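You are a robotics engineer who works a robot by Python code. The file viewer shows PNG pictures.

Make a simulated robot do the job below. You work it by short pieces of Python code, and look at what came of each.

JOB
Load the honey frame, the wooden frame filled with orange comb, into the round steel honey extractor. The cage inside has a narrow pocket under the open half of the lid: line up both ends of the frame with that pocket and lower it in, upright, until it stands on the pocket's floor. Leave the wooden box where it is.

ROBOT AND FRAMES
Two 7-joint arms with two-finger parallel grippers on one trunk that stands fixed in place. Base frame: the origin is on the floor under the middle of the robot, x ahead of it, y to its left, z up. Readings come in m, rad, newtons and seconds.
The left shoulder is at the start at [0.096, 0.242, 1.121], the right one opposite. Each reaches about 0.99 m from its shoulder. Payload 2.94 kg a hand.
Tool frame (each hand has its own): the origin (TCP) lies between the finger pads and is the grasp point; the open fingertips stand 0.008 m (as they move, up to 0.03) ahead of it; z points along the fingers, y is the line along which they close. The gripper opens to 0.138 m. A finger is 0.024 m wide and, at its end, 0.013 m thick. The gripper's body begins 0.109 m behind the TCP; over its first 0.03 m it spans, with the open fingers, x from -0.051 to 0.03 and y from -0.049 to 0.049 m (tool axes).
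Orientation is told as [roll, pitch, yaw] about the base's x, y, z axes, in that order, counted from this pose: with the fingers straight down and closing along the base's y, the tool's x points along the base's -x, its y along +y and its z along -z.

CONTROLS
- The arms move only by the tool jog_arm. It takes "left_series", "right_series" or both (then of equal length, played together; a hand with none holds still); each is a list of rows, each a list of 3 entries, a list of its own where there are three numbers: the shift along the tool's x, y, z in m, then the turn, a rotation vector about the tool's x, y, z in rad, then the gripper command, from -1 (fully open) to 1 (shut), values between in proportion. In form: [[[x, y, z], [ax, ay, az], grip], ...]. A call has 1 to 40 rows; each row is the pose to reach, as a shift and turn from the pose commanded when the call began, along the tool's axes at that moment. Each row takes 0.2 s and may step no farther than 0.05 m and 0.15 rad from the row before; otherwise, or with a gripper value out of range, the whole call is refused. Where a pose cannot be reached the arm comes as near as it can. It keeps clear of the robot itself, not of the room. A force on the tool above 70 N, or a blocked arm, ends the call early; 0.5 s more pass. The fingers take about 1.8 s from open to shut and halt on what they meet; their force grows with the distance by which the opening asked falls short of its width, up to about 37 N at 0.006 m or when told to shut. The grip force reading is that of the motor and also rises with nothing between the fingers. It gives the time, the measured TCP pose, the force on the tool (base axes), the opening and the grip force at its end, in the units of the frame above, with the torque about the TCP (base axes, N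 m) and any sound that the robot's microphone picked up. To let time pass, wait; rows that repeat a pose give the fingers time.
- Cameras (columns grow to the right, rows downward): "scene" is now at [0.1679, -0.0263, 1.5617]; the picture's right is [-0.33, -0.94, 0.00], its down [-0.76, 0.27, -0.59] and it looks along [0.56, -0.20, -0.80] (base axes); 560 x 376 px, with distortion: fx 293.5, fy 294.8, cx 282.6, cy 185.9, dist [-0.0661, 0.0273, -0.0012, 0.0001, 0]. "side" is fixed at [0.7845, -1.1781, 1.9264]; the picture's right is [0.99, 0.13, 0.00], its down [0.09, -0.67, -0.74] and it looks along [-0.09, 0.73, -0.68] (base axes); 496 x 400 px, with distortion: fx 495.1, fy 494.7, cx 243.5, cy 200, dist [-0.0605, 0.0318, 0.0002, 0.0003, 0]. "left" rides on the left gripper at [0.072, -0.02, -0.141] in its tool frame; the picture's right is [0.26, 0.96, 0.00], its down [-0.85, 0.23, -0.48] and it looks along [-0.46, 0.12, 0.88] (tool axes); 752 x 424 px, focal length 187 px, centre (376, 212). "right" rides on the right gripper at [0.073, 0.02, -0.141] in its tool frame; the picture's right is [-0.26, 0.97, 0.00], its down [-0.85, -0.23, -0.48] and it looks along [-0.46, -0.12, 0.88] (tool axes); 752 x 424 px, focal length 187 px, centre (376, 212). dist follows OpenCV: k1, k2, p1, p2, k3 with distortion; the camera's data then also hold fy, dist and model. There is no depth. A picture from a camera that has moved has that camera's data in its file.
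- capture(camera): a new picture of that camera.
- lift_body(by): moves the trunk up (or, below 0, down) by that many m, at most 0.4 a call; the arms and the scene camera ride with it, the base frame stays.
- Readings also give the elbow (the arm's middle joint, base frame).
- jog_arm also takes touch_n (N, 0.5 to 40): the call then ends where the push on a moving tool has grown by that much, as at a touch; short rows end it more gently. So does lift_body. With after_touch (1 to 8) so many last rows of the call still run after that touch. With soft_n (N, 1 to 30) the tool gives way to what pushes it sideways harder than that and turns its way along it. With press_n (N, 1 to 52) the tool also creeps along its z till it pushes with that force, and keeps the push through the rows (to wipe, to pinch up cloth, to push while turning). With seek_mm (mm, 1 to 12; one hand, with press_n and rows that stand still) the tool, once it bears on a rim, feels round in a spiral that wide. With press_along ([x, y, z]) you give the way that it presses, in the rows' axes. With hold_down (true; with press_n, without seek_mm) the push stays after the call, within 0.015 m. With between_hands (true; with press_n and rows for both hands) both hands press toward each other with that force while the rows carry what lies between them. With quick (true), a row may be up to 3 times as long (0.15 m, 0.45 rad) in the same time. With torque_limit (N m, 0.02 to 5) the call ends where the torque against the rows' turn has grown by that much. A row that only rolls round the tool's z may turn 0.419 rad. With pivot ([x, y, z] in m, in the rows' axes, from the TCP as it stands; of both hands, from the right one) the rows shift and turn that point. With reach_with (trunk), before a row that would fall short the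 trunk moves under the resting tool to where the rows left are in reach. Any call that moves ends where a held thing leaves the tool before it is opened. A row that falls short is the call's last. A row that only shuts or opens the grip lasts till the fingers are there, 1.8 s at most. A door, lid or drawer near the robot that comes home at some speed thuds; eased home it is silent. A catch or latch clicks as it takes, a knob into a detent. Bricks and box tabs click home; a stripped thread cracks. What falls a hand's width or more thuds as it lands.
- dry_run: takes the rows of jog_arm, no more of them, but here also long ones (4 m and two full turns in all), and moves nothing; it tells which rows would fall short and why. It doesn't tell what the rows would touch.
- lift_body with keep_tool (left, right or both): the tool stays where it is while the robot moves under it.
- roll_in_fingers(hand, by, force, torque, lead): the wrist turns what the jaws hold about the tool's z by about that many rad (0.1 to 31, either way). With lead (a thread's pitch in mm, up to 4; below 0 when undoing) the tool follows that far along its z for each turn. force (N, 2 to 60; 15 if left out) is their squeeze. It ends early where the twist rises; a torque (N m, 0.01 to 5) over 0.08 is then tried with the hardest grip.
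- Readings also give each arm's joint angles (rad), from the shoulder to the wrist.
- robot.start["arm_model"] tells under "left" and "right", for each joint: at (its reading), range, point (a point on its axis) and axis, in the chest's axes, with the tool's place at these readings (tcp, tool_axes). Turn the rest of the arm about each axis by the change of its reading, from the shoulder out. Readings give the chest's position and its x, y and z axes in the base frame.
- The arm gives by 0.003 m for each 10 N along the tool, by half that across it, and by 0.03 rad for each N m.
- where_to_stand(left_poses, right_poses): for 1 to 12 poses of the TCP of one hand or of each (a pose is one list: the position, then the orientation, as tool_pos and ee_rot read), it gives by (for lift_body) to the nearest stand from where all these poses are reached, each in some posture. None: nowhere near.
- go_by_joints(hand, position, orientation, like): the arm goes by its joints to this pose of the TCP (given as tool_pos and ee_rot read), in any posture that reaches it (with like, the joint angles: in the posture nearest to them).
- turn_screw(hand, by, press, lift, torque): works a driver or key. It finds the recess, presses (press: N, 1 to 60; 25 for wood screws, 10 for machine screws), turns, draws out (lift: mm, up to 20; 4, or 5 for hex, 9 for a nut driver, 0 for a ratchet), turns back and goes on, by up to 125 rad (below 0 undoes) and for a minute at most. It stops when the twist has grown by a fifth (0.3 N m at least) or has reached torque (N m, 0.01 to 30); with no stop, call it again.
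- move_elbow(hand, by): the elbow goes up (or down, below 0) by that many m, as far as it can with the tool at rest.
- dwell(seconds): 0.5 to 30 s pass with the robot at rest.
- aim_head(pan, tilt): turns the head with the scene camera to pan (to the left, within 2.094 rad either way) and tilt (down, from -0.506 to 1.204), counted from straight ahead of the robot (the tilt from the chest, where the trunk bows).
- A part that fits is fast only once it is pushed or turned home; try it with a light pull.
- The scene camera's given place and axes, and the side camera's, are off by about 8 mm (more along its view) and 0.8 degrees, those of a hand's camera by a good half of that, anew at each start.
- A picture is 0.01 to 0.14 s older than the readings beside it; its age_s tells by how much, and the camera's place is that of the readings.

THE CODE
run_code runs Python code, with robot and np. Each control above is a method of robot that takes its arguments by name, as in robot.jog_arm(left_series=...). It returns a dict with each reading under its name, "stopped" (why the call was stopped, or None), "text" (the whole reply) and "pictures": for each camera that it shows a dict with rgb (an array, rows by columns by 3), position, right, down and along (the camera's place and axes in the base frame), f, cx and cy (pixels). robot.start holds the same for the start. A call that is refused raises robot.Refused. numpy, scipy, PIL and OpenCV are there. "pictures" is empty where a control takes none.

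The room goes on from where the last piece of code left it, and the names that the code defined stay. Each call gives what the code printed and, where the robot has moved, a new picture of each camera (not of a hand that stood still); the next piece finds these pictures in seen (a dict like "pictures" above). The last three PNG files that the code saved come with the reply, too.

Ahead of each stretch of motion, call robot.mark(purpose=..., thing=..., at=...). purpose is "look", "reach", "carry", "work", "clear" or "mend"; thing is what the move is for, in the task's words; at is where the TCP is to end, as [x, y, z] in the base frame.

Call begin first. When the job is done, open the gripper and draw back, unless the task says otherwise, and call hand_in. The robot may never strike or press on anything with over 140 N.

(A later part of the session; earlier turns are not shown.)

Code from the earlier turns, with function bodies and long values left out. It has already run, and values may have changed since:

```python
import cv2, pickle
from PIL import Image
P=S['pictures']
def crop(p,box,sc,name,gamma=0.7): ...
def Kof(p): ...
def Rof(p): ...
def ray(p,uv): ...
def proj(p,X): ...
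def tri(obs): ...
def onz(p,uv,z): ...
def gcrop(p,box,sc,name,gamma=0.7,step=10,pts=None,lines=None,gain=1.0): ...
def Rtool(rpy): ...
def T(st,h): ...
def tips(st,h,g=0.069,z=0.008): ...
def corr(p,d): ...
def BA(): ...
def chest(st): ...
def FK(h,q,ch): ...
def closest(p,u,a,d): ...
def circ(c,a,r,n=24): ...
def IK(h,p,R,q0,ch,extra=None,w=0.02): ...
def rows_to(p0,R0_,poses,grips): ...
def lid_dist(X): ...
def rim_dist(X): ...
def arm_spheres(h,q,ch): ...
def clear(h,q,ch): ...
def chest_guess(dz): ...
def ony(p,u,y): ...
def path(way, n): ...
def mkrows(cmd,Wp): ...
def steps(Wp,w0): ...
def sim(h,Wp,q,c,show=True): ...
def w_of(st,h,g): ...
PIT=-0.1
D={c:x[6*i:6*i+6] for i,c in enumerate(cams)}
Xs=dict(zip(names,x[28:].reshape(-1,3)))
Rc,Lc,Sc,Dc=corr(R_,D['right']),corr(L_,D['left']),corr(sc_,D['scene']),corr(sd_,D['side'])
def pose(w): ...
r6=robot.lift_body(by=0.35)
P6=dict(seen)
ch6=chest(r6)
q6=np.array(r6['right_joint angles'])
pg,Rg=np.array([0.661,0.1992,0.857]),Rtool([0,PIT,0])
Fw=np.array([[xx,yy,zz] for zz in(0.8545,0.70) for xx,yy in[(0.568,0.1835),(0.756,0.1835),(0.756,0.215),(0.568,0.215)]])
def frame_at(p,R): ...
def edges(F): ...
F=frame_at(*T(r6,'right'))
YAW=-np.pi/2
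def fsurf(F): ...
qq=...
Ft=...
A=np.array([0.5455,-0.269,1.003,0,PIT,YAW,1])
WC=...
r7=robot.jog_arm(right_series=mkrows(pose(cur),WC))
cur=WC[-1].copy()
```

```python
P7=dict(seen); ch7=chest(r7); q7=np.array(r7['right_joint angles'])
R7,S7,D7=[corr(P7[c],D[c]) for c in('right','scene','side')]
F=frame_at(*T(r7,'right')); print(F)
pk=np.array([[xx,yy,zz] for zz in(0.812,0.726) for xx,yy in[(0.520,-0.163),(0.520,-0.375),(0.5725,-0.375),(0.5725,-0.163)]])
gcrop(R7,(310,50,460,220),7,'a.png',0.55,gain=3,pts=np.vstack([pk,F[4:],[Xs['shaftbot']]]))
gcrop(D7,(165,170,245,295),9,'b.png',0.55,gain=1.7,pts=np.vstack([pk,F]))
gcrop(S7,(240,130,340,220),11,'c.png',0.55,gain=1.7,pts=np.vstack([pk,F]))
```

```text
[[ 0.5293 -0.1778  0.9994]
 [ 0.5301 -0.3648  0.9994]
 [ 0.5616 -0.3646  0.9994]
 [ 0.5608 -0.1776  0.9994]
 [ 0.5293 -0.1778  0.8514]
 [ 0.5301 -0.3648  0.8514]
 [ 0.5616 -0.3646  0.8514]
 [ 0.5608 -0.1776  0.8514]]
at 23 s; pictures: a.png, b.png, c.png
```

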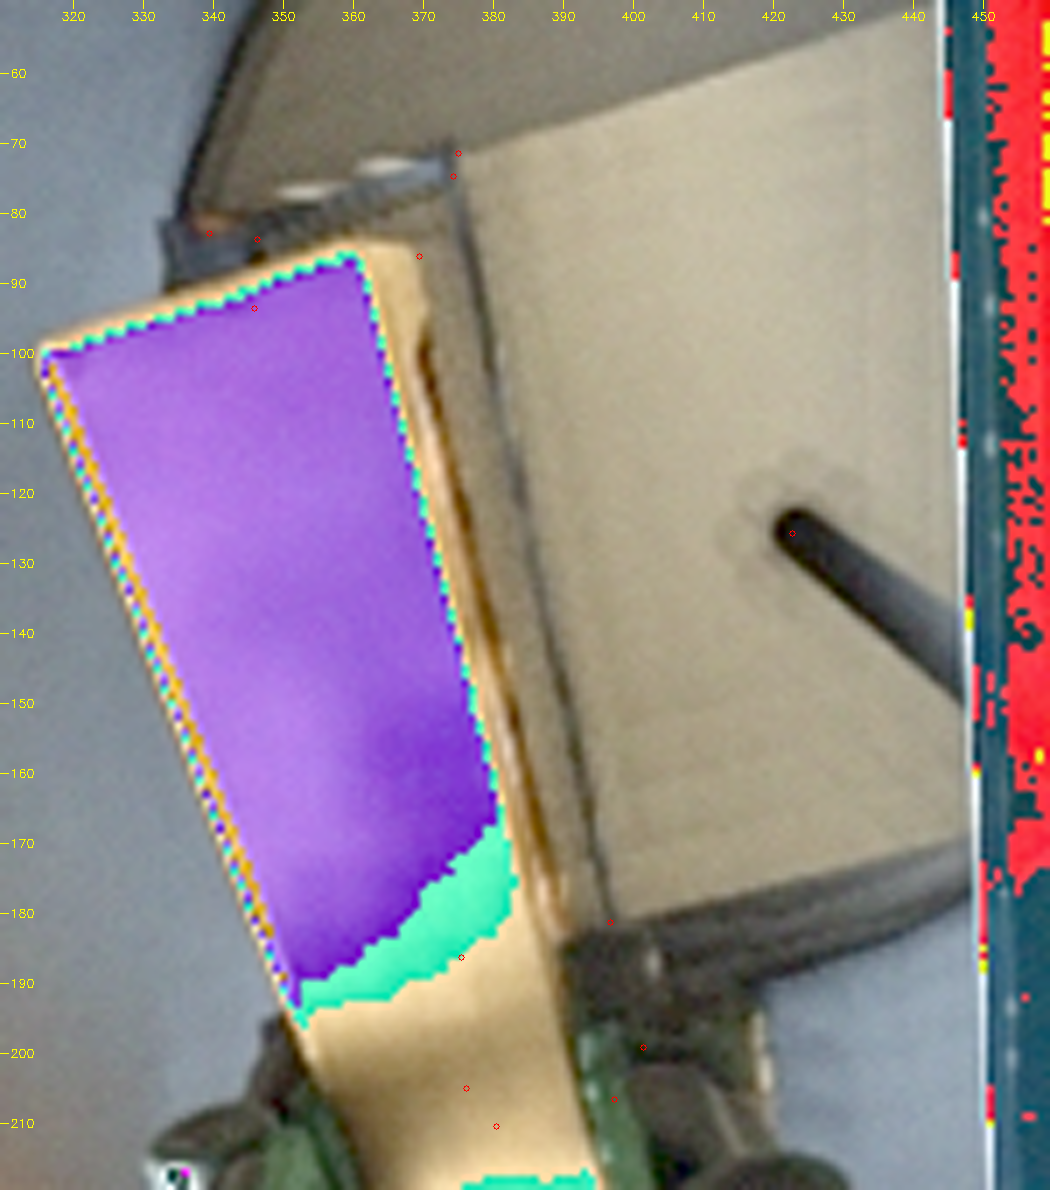

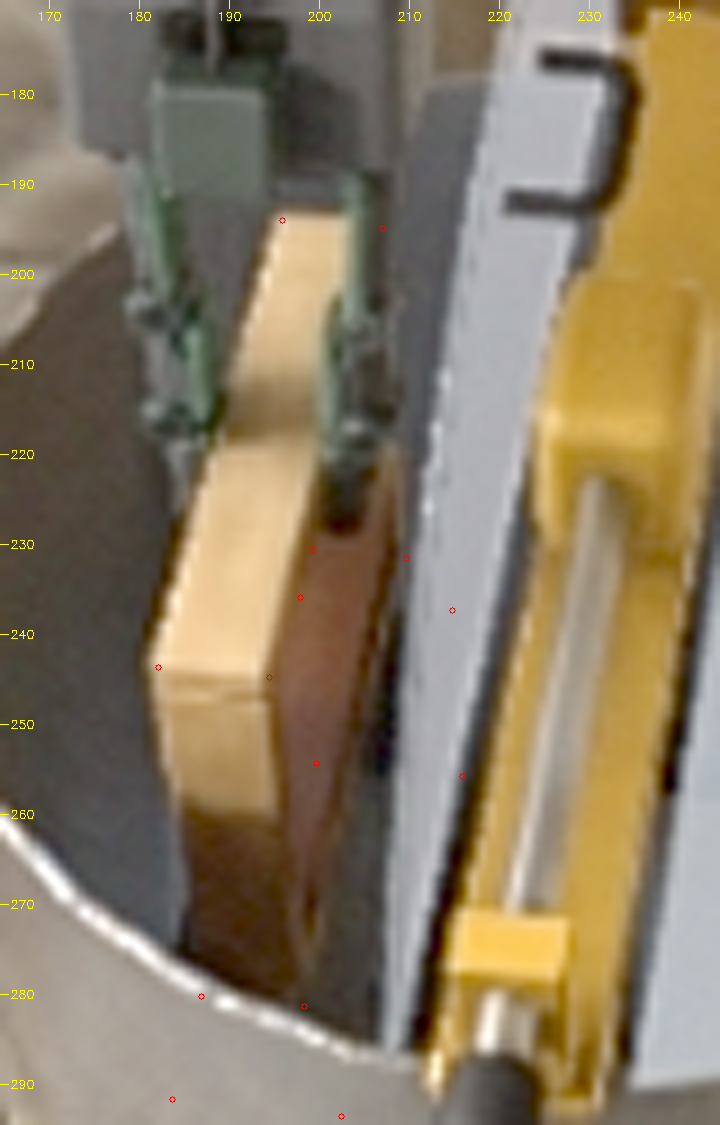

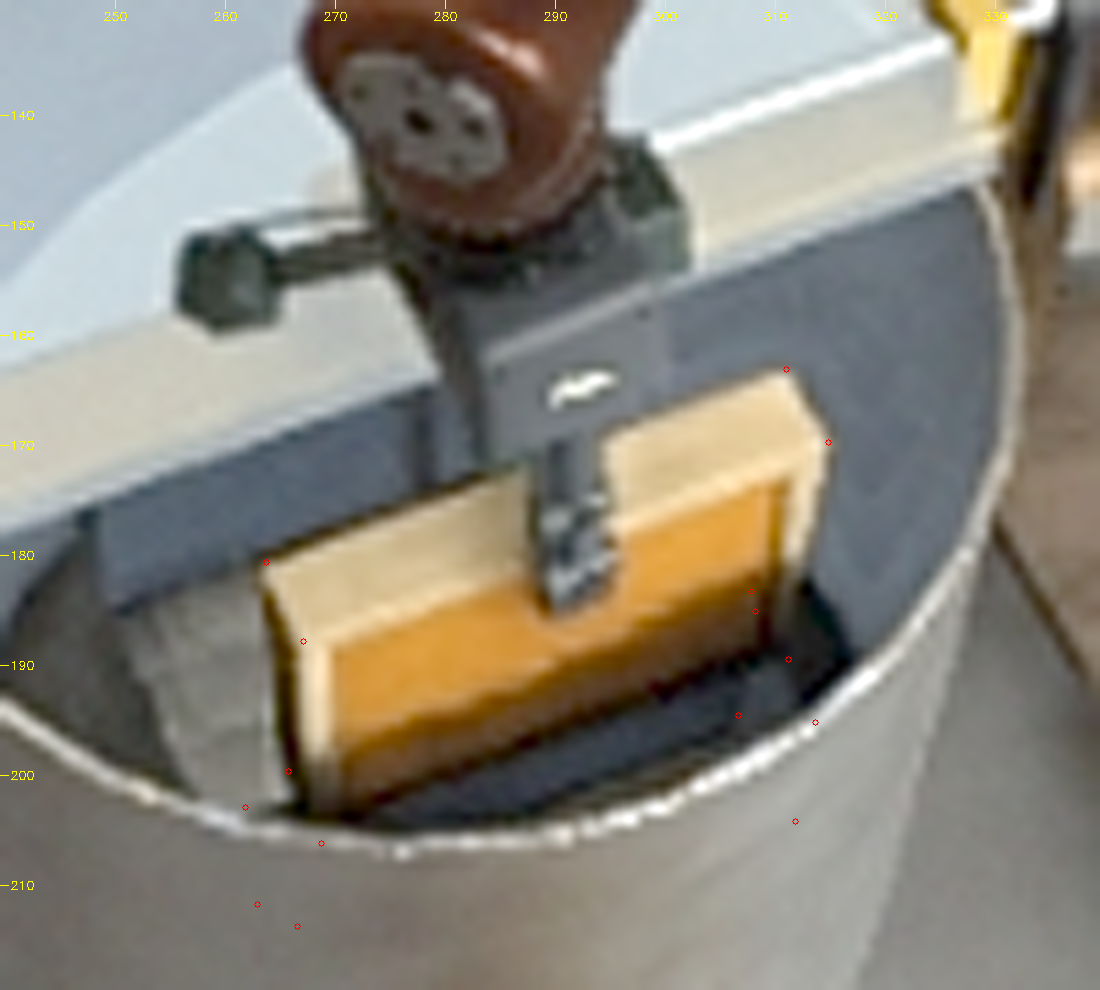

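```python
print(onz(R7,(333,81),0.83),onz(R7,(373.5,70),0.812),onz(R7,(337,82),0.812),onz(R7,(396.7,181),0.726),onz(R7,(374,77.5),0.726))
print(tri([(R7,(373.7,70.3)),(Rc,(405,163.5))]),tri([(R7,(423,125)),(Rc,(365.5,194))]))
e0=r7['right_elbow'][2]; qq=q7
for de in (-0.05,-0.1,-0.15,-0.2,-0.22,-0.24,-0.26):
    qq,e=IK('right',cur[:3],Rtool(cur[3:6]),qq,ch7,lambda q,p,a:[(p[3][2]-e0-de)*10])
    WD=path([cur,[0.5455,-0.269,0.875,0,PIT,YAW,1]],6); q4=sim('right',WD,qq,ch7,False)
    print(de,qq.round(2),FK('right',qq,ch7)[2][3].round(3),np.round(clear('right',qq,ch7),3),'->',q4.round(2),np.round(clear('right',q4,ch7),3))
robot.mark(purpose='carry',thing='honey frame',at=[float(v) for v in cur[:3]])
r8=robot.move_elbow(hand='right',by=-0.235)
print(r8['text'])
```

```text
[ 0.5149 -0.1599  0.83  ] [ 0.5709 -0.1609  0.812 ] [ 0.5171 -0.1613  0.812 ] [ 0.5725 -0.3744  0.726 ] [ 0.5709 -0.1667  0.726 ]
(array([ 0.5711, -0.1624,  0.8153]), [array([0.2, 0.8]), array([ 0.5, -0.2])]) (array([ 0.6488, -0.2687,  0.7198]), [array([0.1, 0.2]), array([ 0.2, -0.1])])
-0.05 [ 1.01  0.93 -1.23  1.44 -1.86  1.37 -0.85] [ 0.316 -0.483  1.363] [0.031 0.184] -> [ 0.89  0.77 -1.28  1.18 -1.95  1.18 -0.93] [-0.013  0.084]
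-0.1 [ 0.84  0.87 -0.94  1.45 -2.03  1.52 -0.91] [ 0.296 -0.48   1.313] [0.031 0.184] -> [ 0.75  0.72 -1.    1.19 -2.14  1.31 -1.  ] [-0.009  0.084]
-0.15 [ 0.7   0.77 -0.67  1.46 -2.21  1.68 -1.  ] [ 0.276 -0.465  1.263] [0.031 0.184] -> [ 0.63  0.64 -0.74  1.21 -2.33  1.44 -1.09] [-0.003  0.084]
-0.2 [ 0.59  0.62 -0.41  1.49 -2.44  1.83 -1.13] [ 0.256 -0.434  1.213] [0.031 0.184] -> [ 0.52  0.52 -0.47  1.24 -2.55  1.55 -1.21] [0.006 0.084]
-0.22 [ 0.55  0.55 -0.3   1.5  -2.55  1.89 -1.21] [ 0.248 -0.415  1.193] [0.031 0.184] -> [ 0.48  0.46 -0.36  1.25 -2.65  1.6  -1.28] [0.011 0.084]
-0.24 [ 0.51  0.46 -0.18  1.52 -2.68  1.95 -1.3 ] [ 0.24  -0.392  1.173] [0.031 0.181] -> [ 0.44  0.39 -0.23  1.27 -2.77  1.64 -1.36] [0.017 0.084]
-0.26 [ 0.48  0.35 -0.05  1.55 -2.84  2.   -1.42] [ 0.231 -0.36   1.153] [0.031 0.169] -> [ 0.42  0.33 -0.14  1.29 -2.86  1.67 -1.42] [0.021 0.084]
t: 25.9
left_tool_pos: [0.7009, 0.4253, 1.3998]
left_ee_rot: [-0.001, 0.0, 0.497]
left_wrist_force: [0.1, 0.0, 0.2]
left_wrist_torque: [0.02, 0.0, -0.02]
left_finger_gap: 0.1378
left_finger_force: 0.0
left_joint angles: [1.682, 0.908, -1.33, 0.401, -1.511, 1.826, -2.794]
left_elbow: [0.3623, 0.4078, 1.5677]
right_tool_pos: [0.5459, -0.2701, 1.0028]
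right_ee_rot: [-0.005, -0.099, -1.569]
right_wrist_force: [-0.1, -0.2, -4.1]
right_wrist_torque: [-0.03, -0.03, 0.0]
right_finger_gap: 0.0311
right_finger_force: 37.0
right_joint angles: [0.522, 0.494, -0.22, 1.511, -2.632, 1.929, -1.272]
right_elbow: [0.244, -0.398, 1.1772]
trunk travel left (down, up): [-0.619, 0.115]
chest position: [0.0024, -0.0005, 1.4491]
chest axes: [[1.0, -0.0001, -0.0036], [0.0001, 1.0, 0.0001], [0.0036, -0.0001, 1.0]]
head pan, tilt: [-0.401, 1.051]
at 26 s; pictures: scene, side
```

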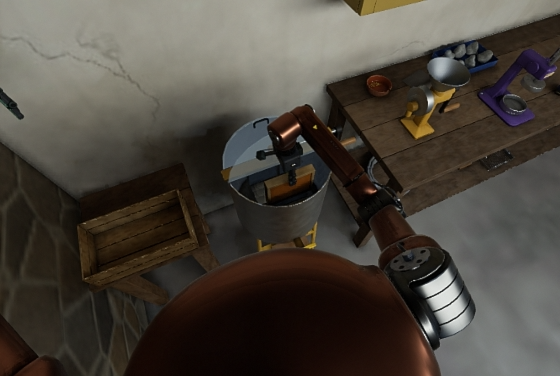

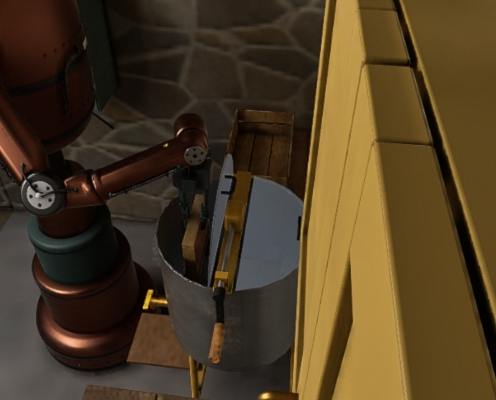

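```python
B=np.array([0.5443,-0.2678,0.98,0,PIT,YAW,1]); Z=B.copy(); Z[2]=0.862
W=np.array([cur+(B-cur)*f for f in(0.33,0.67,1)]+[B+(Z-B)*f for f in np.linspace(0,1,25)[1:]])
q8=np.array(r8['right_joint angles']); ch8=chest(r8); qq=q8; cl=[]
for w in W[::3]:
    qq=sim('right',[w],qq,ch8,False); cl.append(round(clear('right',qq,ch8)[0],3))
print(cl)
d=robot.dry_run(right_series=mkrows(pose(cur),W))['text']; print(d)
if d.startswith('every') and min(cl)>0.012:
    robot.mark(purpose='carry',thing='honey frame',at=[0.5443,-0.268,0.874])
    r9=robot.jog_arm(right_series=mkrows(pose(cur),W),touch_n=3.5)
    print(r9['text'])
```

```text
[np.float64(0.031), np.float64(0.032), np.float64(0.024), np.float64(0.018), np.float64(0.014), np.float64(0.014), np.float64(0.015), np.float64(0.015), np.float64(0.016)]
every row is in reach
t: 32.0
left_tool_pos: [0.7009, 0.4251, 1.3999]
left_ee_rot: [-0.001, 0.0, 0.497]
left_wrist_force: [0.3, -0.9, 0.2]
left_wrist_torque: [-0.01, 0.01, -0.01]
left_finger_gap: 0.1378
left_finger_force: 0.1
left_joint angles: [1.682, 0.908, -1.33, 0.4, -1.513, 1.826, -2.796]
left_elbow: [0.3623, 0.4078, 1.5677]
right_tool_pos: [0.5456, -0.2683, 0.874]
right_ee_rot: [-0.001, -0.1, -1.568]
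right_wrist_force: [-0.5, 0.3, -4.1]
right_wrist_torque: [0.02, 0.0, -0.02]
right_finger_gap: 0.0311
right_finger_force: 37.1
right_joint angles: [0.557, 0.571, -0.572, 1.225, -2.461, 1.515, -1.166]
right_elbow: [0.2456, -0.4143, 1.1944]
right joints allow a turn about the tool's z of: [4.363, -1.92]
trunk travel left (down, up): [-0.619, 0.115]
chest position: [0.0025, -0.0006, 1.449]
chest axes: [[1.0, 0.0, -0.0036], [0.0, 1.0, 0.0002], [0.0036, -0.0002, 1.0]]
head pan, tilt: [-0.401, 1.051]
stopped in row 27 (right hand): the force on the tool changed by as much as was asked; the commanded pose now lies on the row's line, as far along as the tool got
at 32 s; pictures: scene, right, side
```

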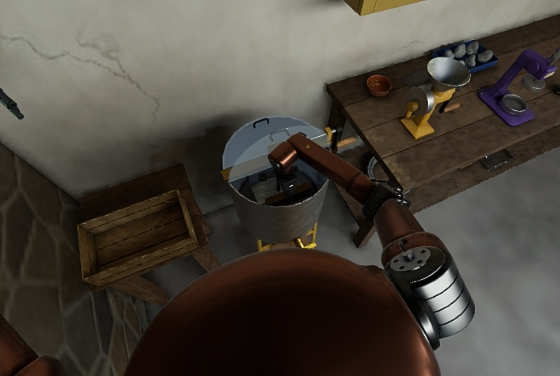

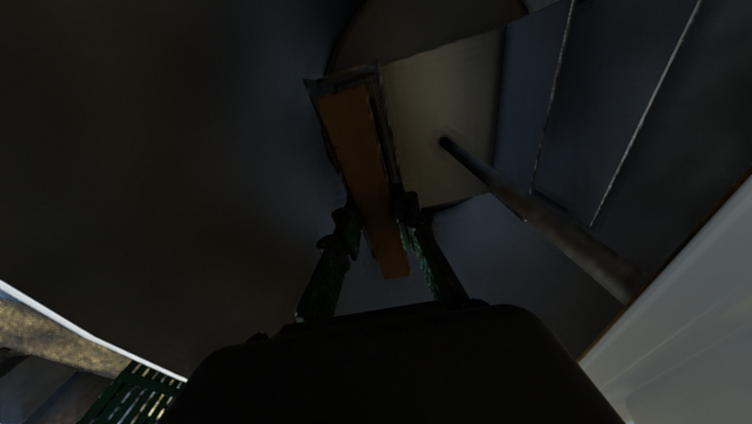

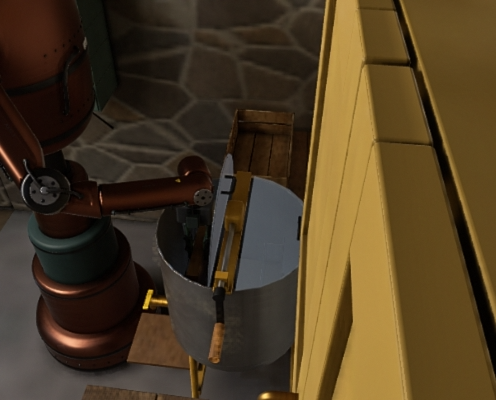

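```python
P9=dict(seen); ch9=chest(r9); q9=np.array(r9['right_joint angles'])
def g2(p):
    q=dict(p); q['rgb']=p['rgb'].astype(float); return q
R9,S9,D9=[g2(corr(P9[c],D[c])) for c in('right','scene','side')]
F=frame_at(*T(r9,'right')); print(F[4:],clear('right',q9,ch9)); print(W[-4:,2])
X,r=arm_spheres('right',q9,ch9); print(np.c_[X,r,lid_dist(X)-r][:10].round(3))
gcrop(R9,(280,40,480,300),4.5,'a.png',0.6,gain=4,pts=np.vstack([pk,F[:4],[Xs['shaftbot']]]))
gcrop(D9,(160,150,250,295),8,'b.png',0.55,gain=1.7,pts=np.vstack([F]))
gcrop(S9,(240,120,340,220),10,'c.png',0.55,gain=2,pts=np.vstack([F[:4]]))
print(tri([(R9,(444.5,143)),(Rc,(365.5,194)),(R7,(423,125))]))
```

```text
[[ 0.5295 -0.1758  0.7235]
 [ 0.53   -0.3628  0.7235]
 [ 0.5615 -0.3628  0.7235]
 [ 0.561  -0.1758  0.7235]] (np.float64(0.0026018937069832992), np.float64(0.08443589176415325))
[0.8768 0.8718 0.8669 0.862 ]
[[ 0.546 -0.243  1.131  0.047  0.023]
 [ 0.557 -0.27   1.134  0.043  0.016]
 [ 0.569 -0.297  1.137  0.04   0.007]
 [ 0.577 -0.316  1.138  0.036  0.003]
 [ 0.356 -0.394  1.16   0.05   0.21 ]
 [ 0.4   -0.377  1.155  0.048  0.168]
 [ 0.444 -0.361  1.151  0.045  0.127]
 [ 0.488 -0.344  1.147  0.043  0.085]
 [ 0.532 -0.328  1.142  0.04   0.044]
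 [ 0.575 -0.311  1.138  0.038  0.003]]
(array([ 0.6466, -0.2673,  0.7308]), [array([-1.5, -0.7]), array([0.2, 0.7]), array([0.2, 0.7])])
at 32 s; pictures: a.png, b.png, c.png
```

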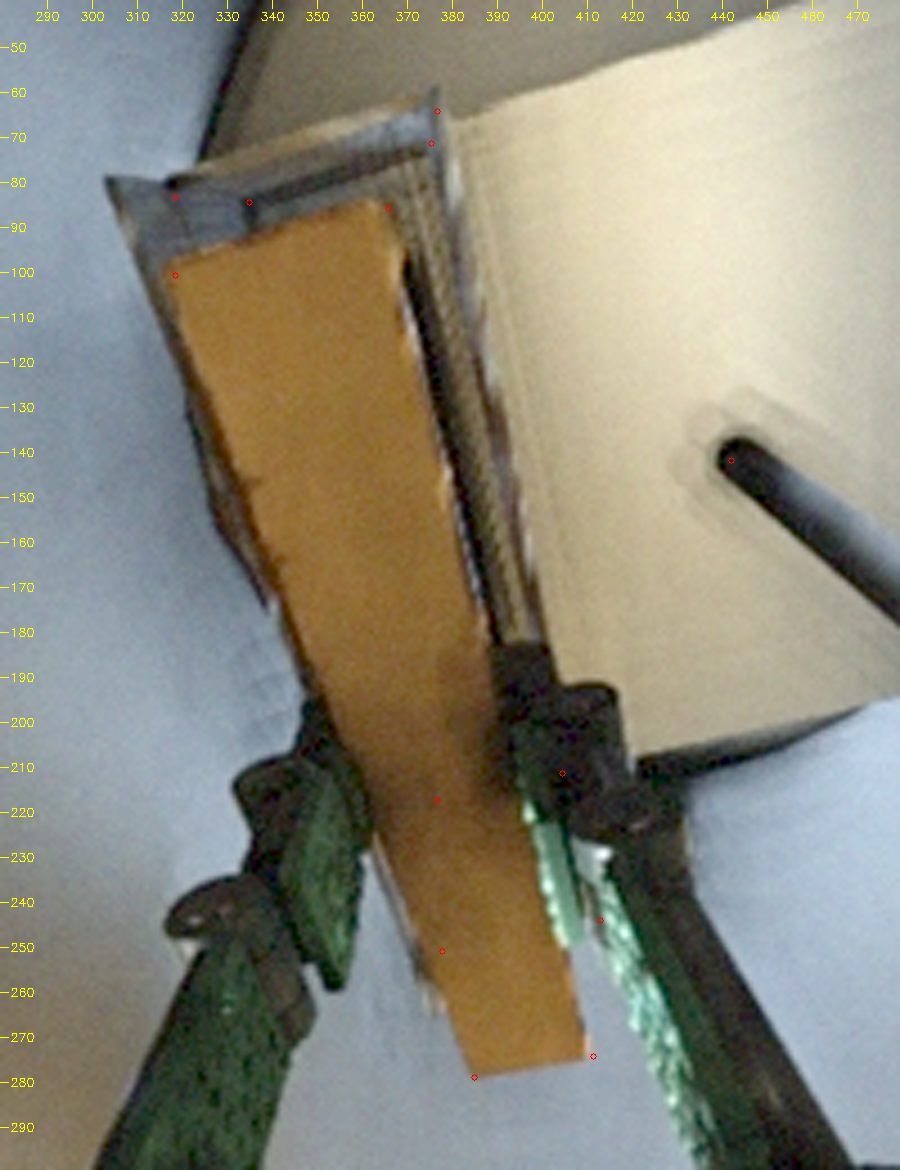

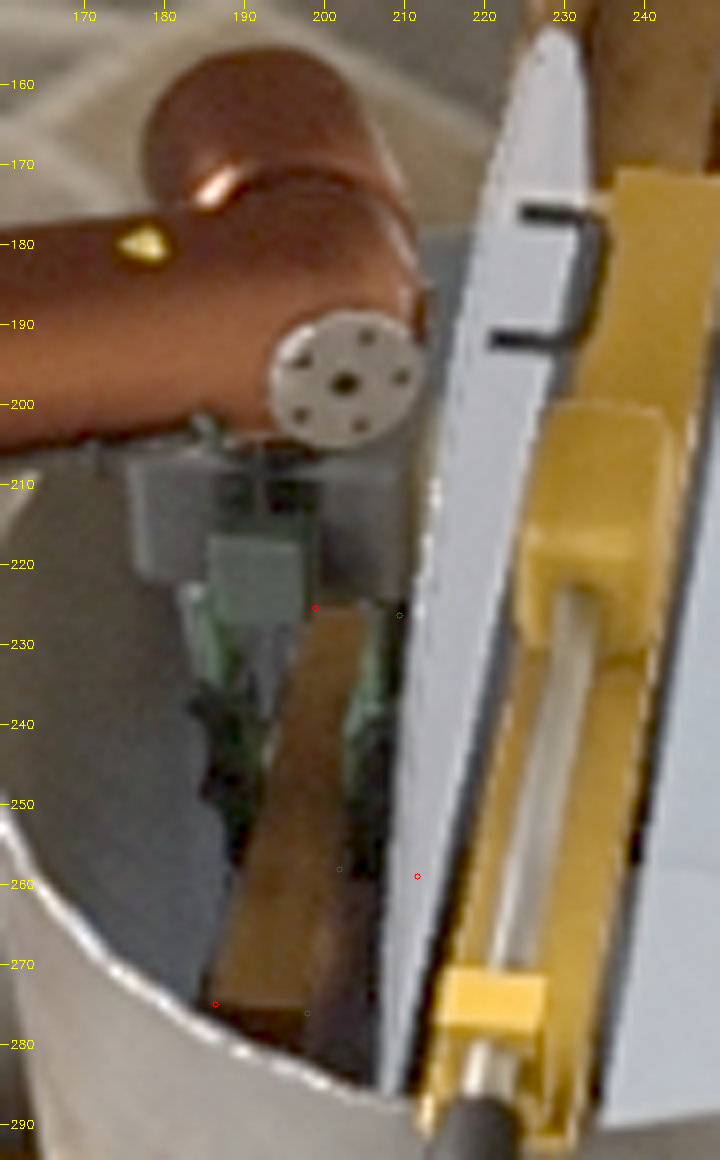

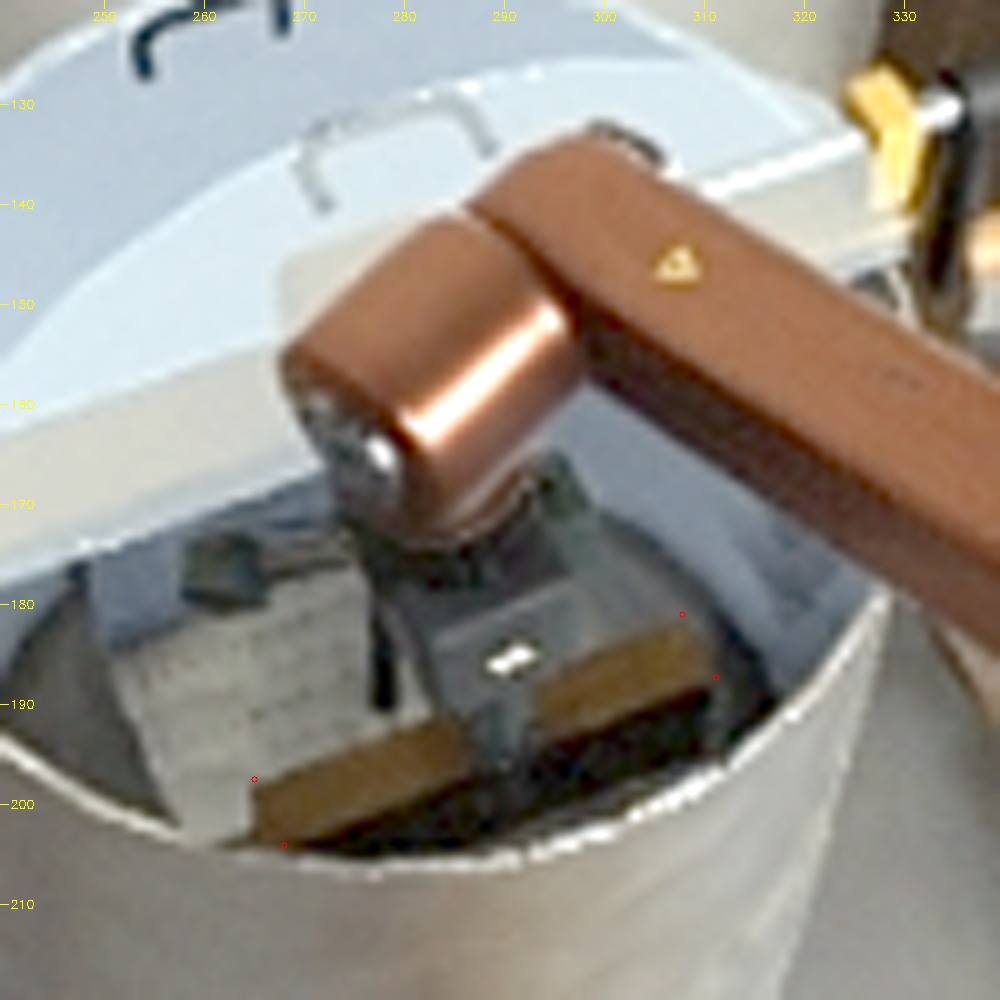

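```python
cur=np.array([0.5448,-0.268,0.874,0,PIT,YAW,1.0])
w=cur.copy(); w[2]-=0.002
robot.mark(purpose='carry',thing='honey frame',at=[0.5448,-0.268,0.872])
r10=robot.jog_arm(right_series=mkrows(pose(cur),np.array([w,w,w]))); cur=w.copy()
print('\n'.join(l for l in r10['text'].split('\n') if not l.startswith('left')))
```

```text
t: 32.7
right_tool_pos: [0.5461, -0.2681, 0.874]
right_ee_rot: [-0.006, -0.099, -1.568]
right_wrist_force: [-0.5, 0.0, 1.1]
right_mean force: [-0.19, -0.29, 1.15]
right_wrist_torque: [0.23, 0.15, -0.01]
right_finger_gap: 0.0311
right_finger_force: 37.1
right_joint angles: [0.56, 0.569, -0.572, 1.216, -2.459, 1.513, -1.169]
right_elbow: [0.2474, -0.415, 1.1924]
right joints allow a turn about the tool's z of: [4.363, -1.92]
trunk travel left (down, up): [-0.619, 0.115]
chest position: [0.0018, -0.0006, 1.4483]
chest axes: [[1.0, 0.0, -0.0031], [0.0, 1.0, -0.0001], [0.0031, 0.0001, 1.0]]
head pan, tilt: [-0.401, 1.051]
at 33 s; pictures: scene, side
```

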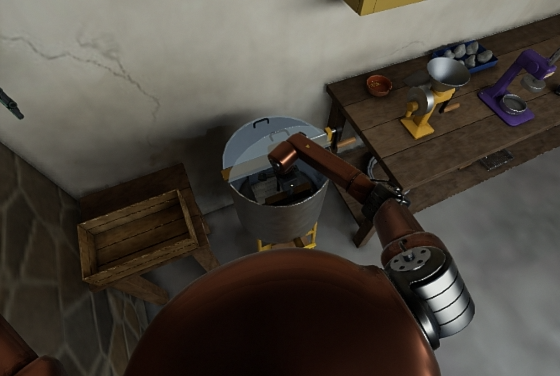

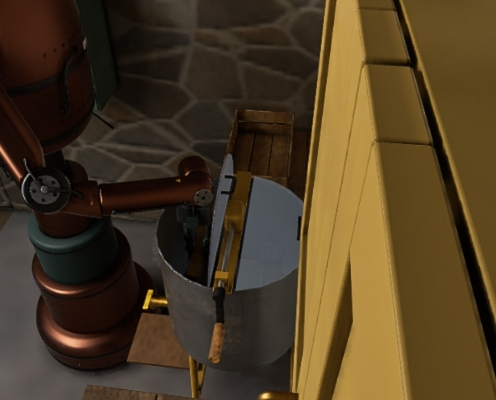

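```python
o=cur.copy(); o[6]=0.04
WRt=path([o,[0.538,-0.268,0.90,0,PIT,YAW,0.04],[0.531,-0.268,0.95,0,PIT,YAW,0.04],[0.526,-0.268,1.03,0,PIT,YAW,0.04],[0.495,-0.268,1.085,0,PIT,YAW,-0.25],[0.475,-0.268,1.12,0,PIT,YAW,-1]],14)
Wall=np.vstack([o,o,WRt,WRt[-1]]); print(Wall[:,[0,2,6]].round(3).tolist(),steps(WRt,o))
d=robot.dry_run(right_series=mkrows(pose(cur),Wall))['text']; print(d)
if d.startswith('every'):
    robot.mark(purpose='clear',thing='honey frame',at=[0.475,-0.268,1.12])
    r11=robot.jog_arm(right_series=mkrows(pose(cur),Wall)); cur=Wall[-1].copy()
    print(r11['text'])
```

```text
[[0.545, 0.872, 0.04], [0.545, 0.872, 0.04], [0.543, 0.879, 0.04], [0.539, 0.893, 0.04], [0.535, 0.915, 0.04], [0.532, 0.937, 0.04], [0.53, 0.958, 0.04], [0.529, 0.981, 0.04], [0.528, 1.003, 0.04], [0.527, 1.024, 0.04], [0.522, 1.044, 0.017], [0.51, 1.063, -0.077], [0.497, 1.082, -0.223], [0.486, 1.101, -0.508], [0.479, 1.114, -0.826], [0.475, 1.12, -1.0], [0.475, 1.12, -1.0]] (np.float64(0.022812513754673358), np.float64(0.0))
every row is in reach
t: 37.9
left_tool_pos: [0.7021, 0.4261, 1.3993]
left_ee_rot: [-0.001, 0.0, 0.497]
left_wrist_force: [0.3, 0.1, 0.2]
left_wrist_torque: [0.0, -0.02, -0.02]
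left_finger_gap: 0.1378
left_finger_force: 0.0
left_joint angles: [1.682, 0.908, -1.33, 0.4, -1.513, 1.826, -2.794]
left_elbow: [0.3623, 0.4078, 1.5677]
right_tool_pos: [0.476, -0.2675, 1.1221]
right_ee_rot: [0.004, -0.096, -1.566]
right_wrist_force: [-0.1, -0.4, 0.1]
right_wrist_torque: [0.03, -0.01, -0.04]
right_finger_gap: 0.1381
right_finger_force: 0.1
right_joint angles: [0.82, 1.019, -0.756, 1.819, -1.922, 1.77, -0.754]
right_elbow: [0.2693, -0.5228, 1.3431]
right joints allow a turn about the tool's z of: [3.84, -2.269]
trunk travel left (down, up): [-0.619, 0.115]
chest position: [0.0021, -0.0006, 1.4482]
chest axes: [[1.0, 0.0, -0.0033], [0.0, 1.0, -0.0001], [0.0033, 0.0001, 1.0]]
head pan, tilt: [-0.401, 1.051]
at 38 s; pictures: scene, right, side
```

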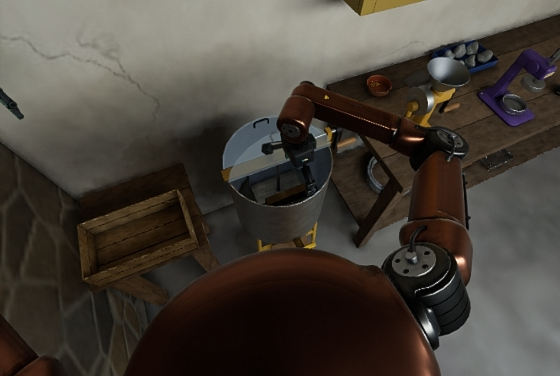

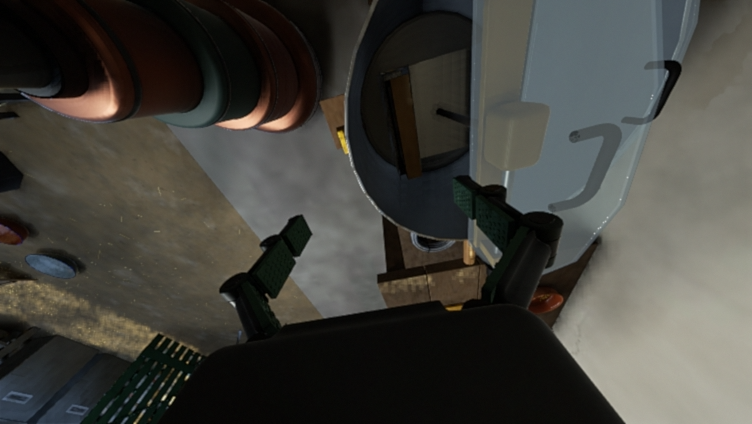

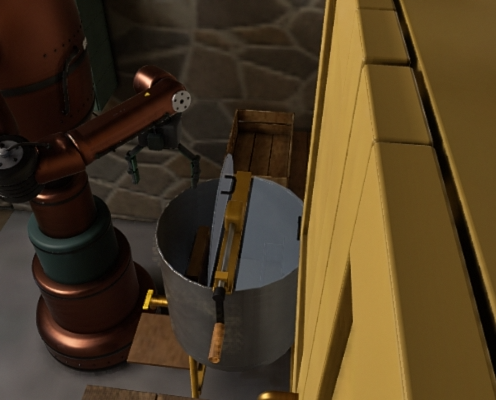

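```python
P11=dict(seen)
Re,Se,De=[g2(corr(P11[c],D[c])) for c in('right','scene','side')]
gcrop(Re,(360,45,480,200),7,'a.png',0.6,gain=2.5,pts=np.vstack([F[:4],pk[:4]]))
gcrop(De,(165,200,235,295),10,'b.png',0.55,gain=2,pts=F[:4])
a=P['side']['rgb'][95:295,150:310]; b=P11['side']['rgb'][95:295,150:310]
Image.fromarray(cv2.resize(np.hstack([a,b]),None,fx=4,fy=4,interpolation=cv2.INTER_CUBIC)).save('c.png')
```

```text
at 38 s; pictures: a.png, b.png, c.png
```

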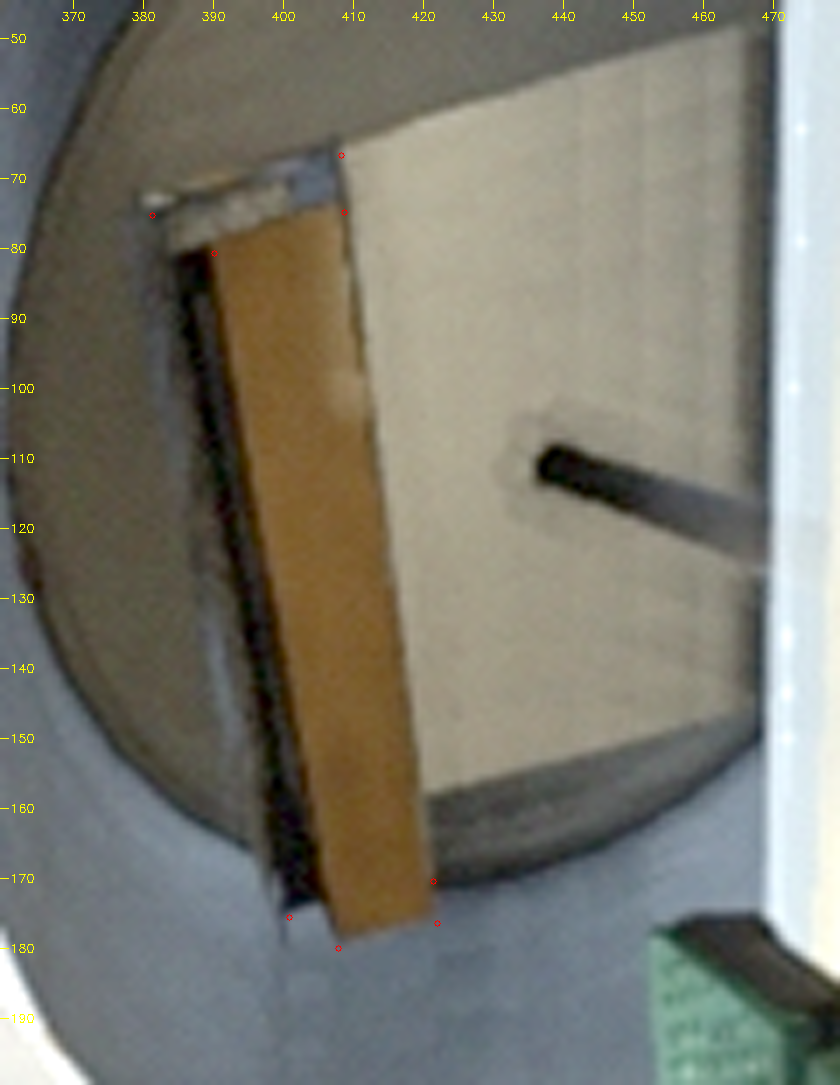

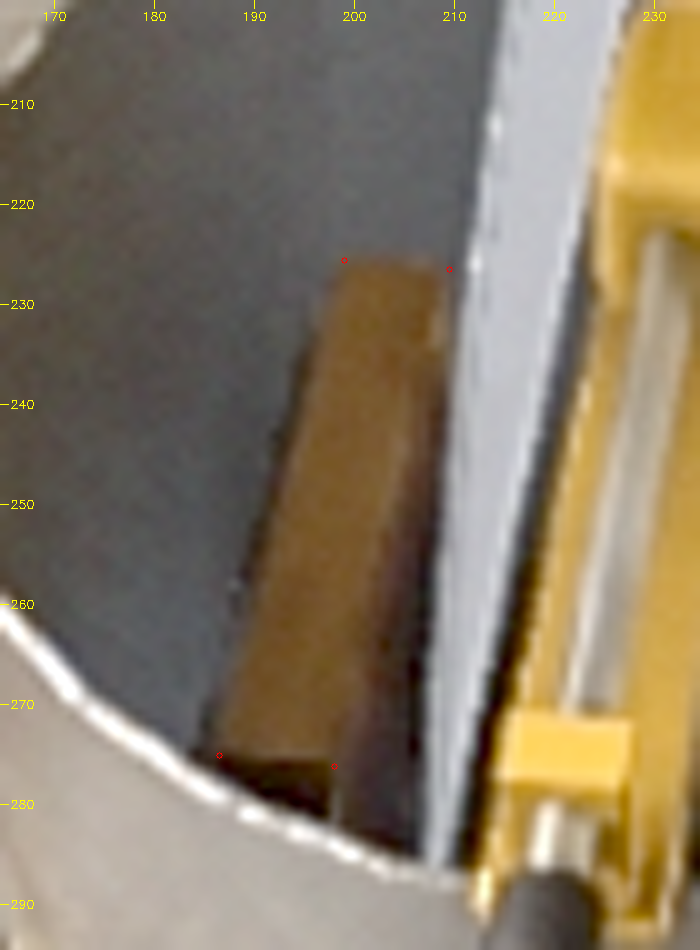

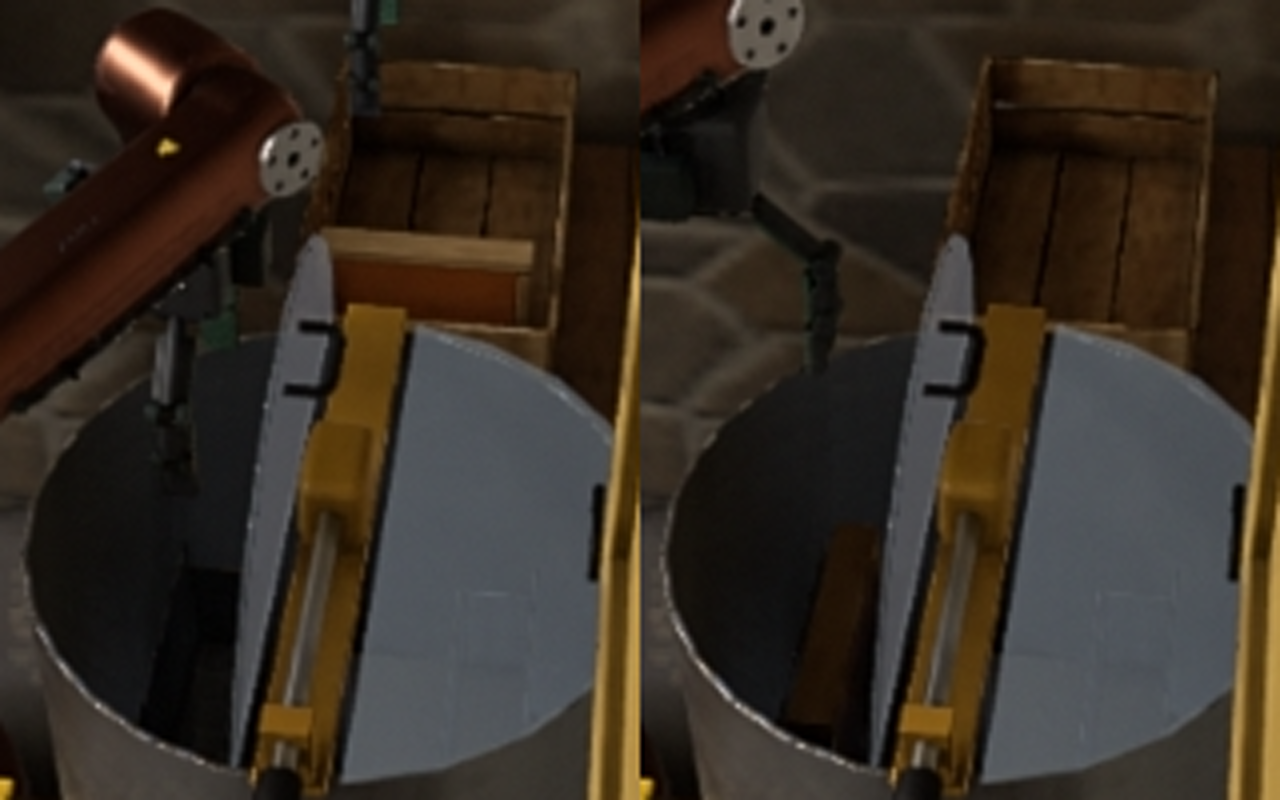

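Request:
hand_in()

```text
Handed in.
```

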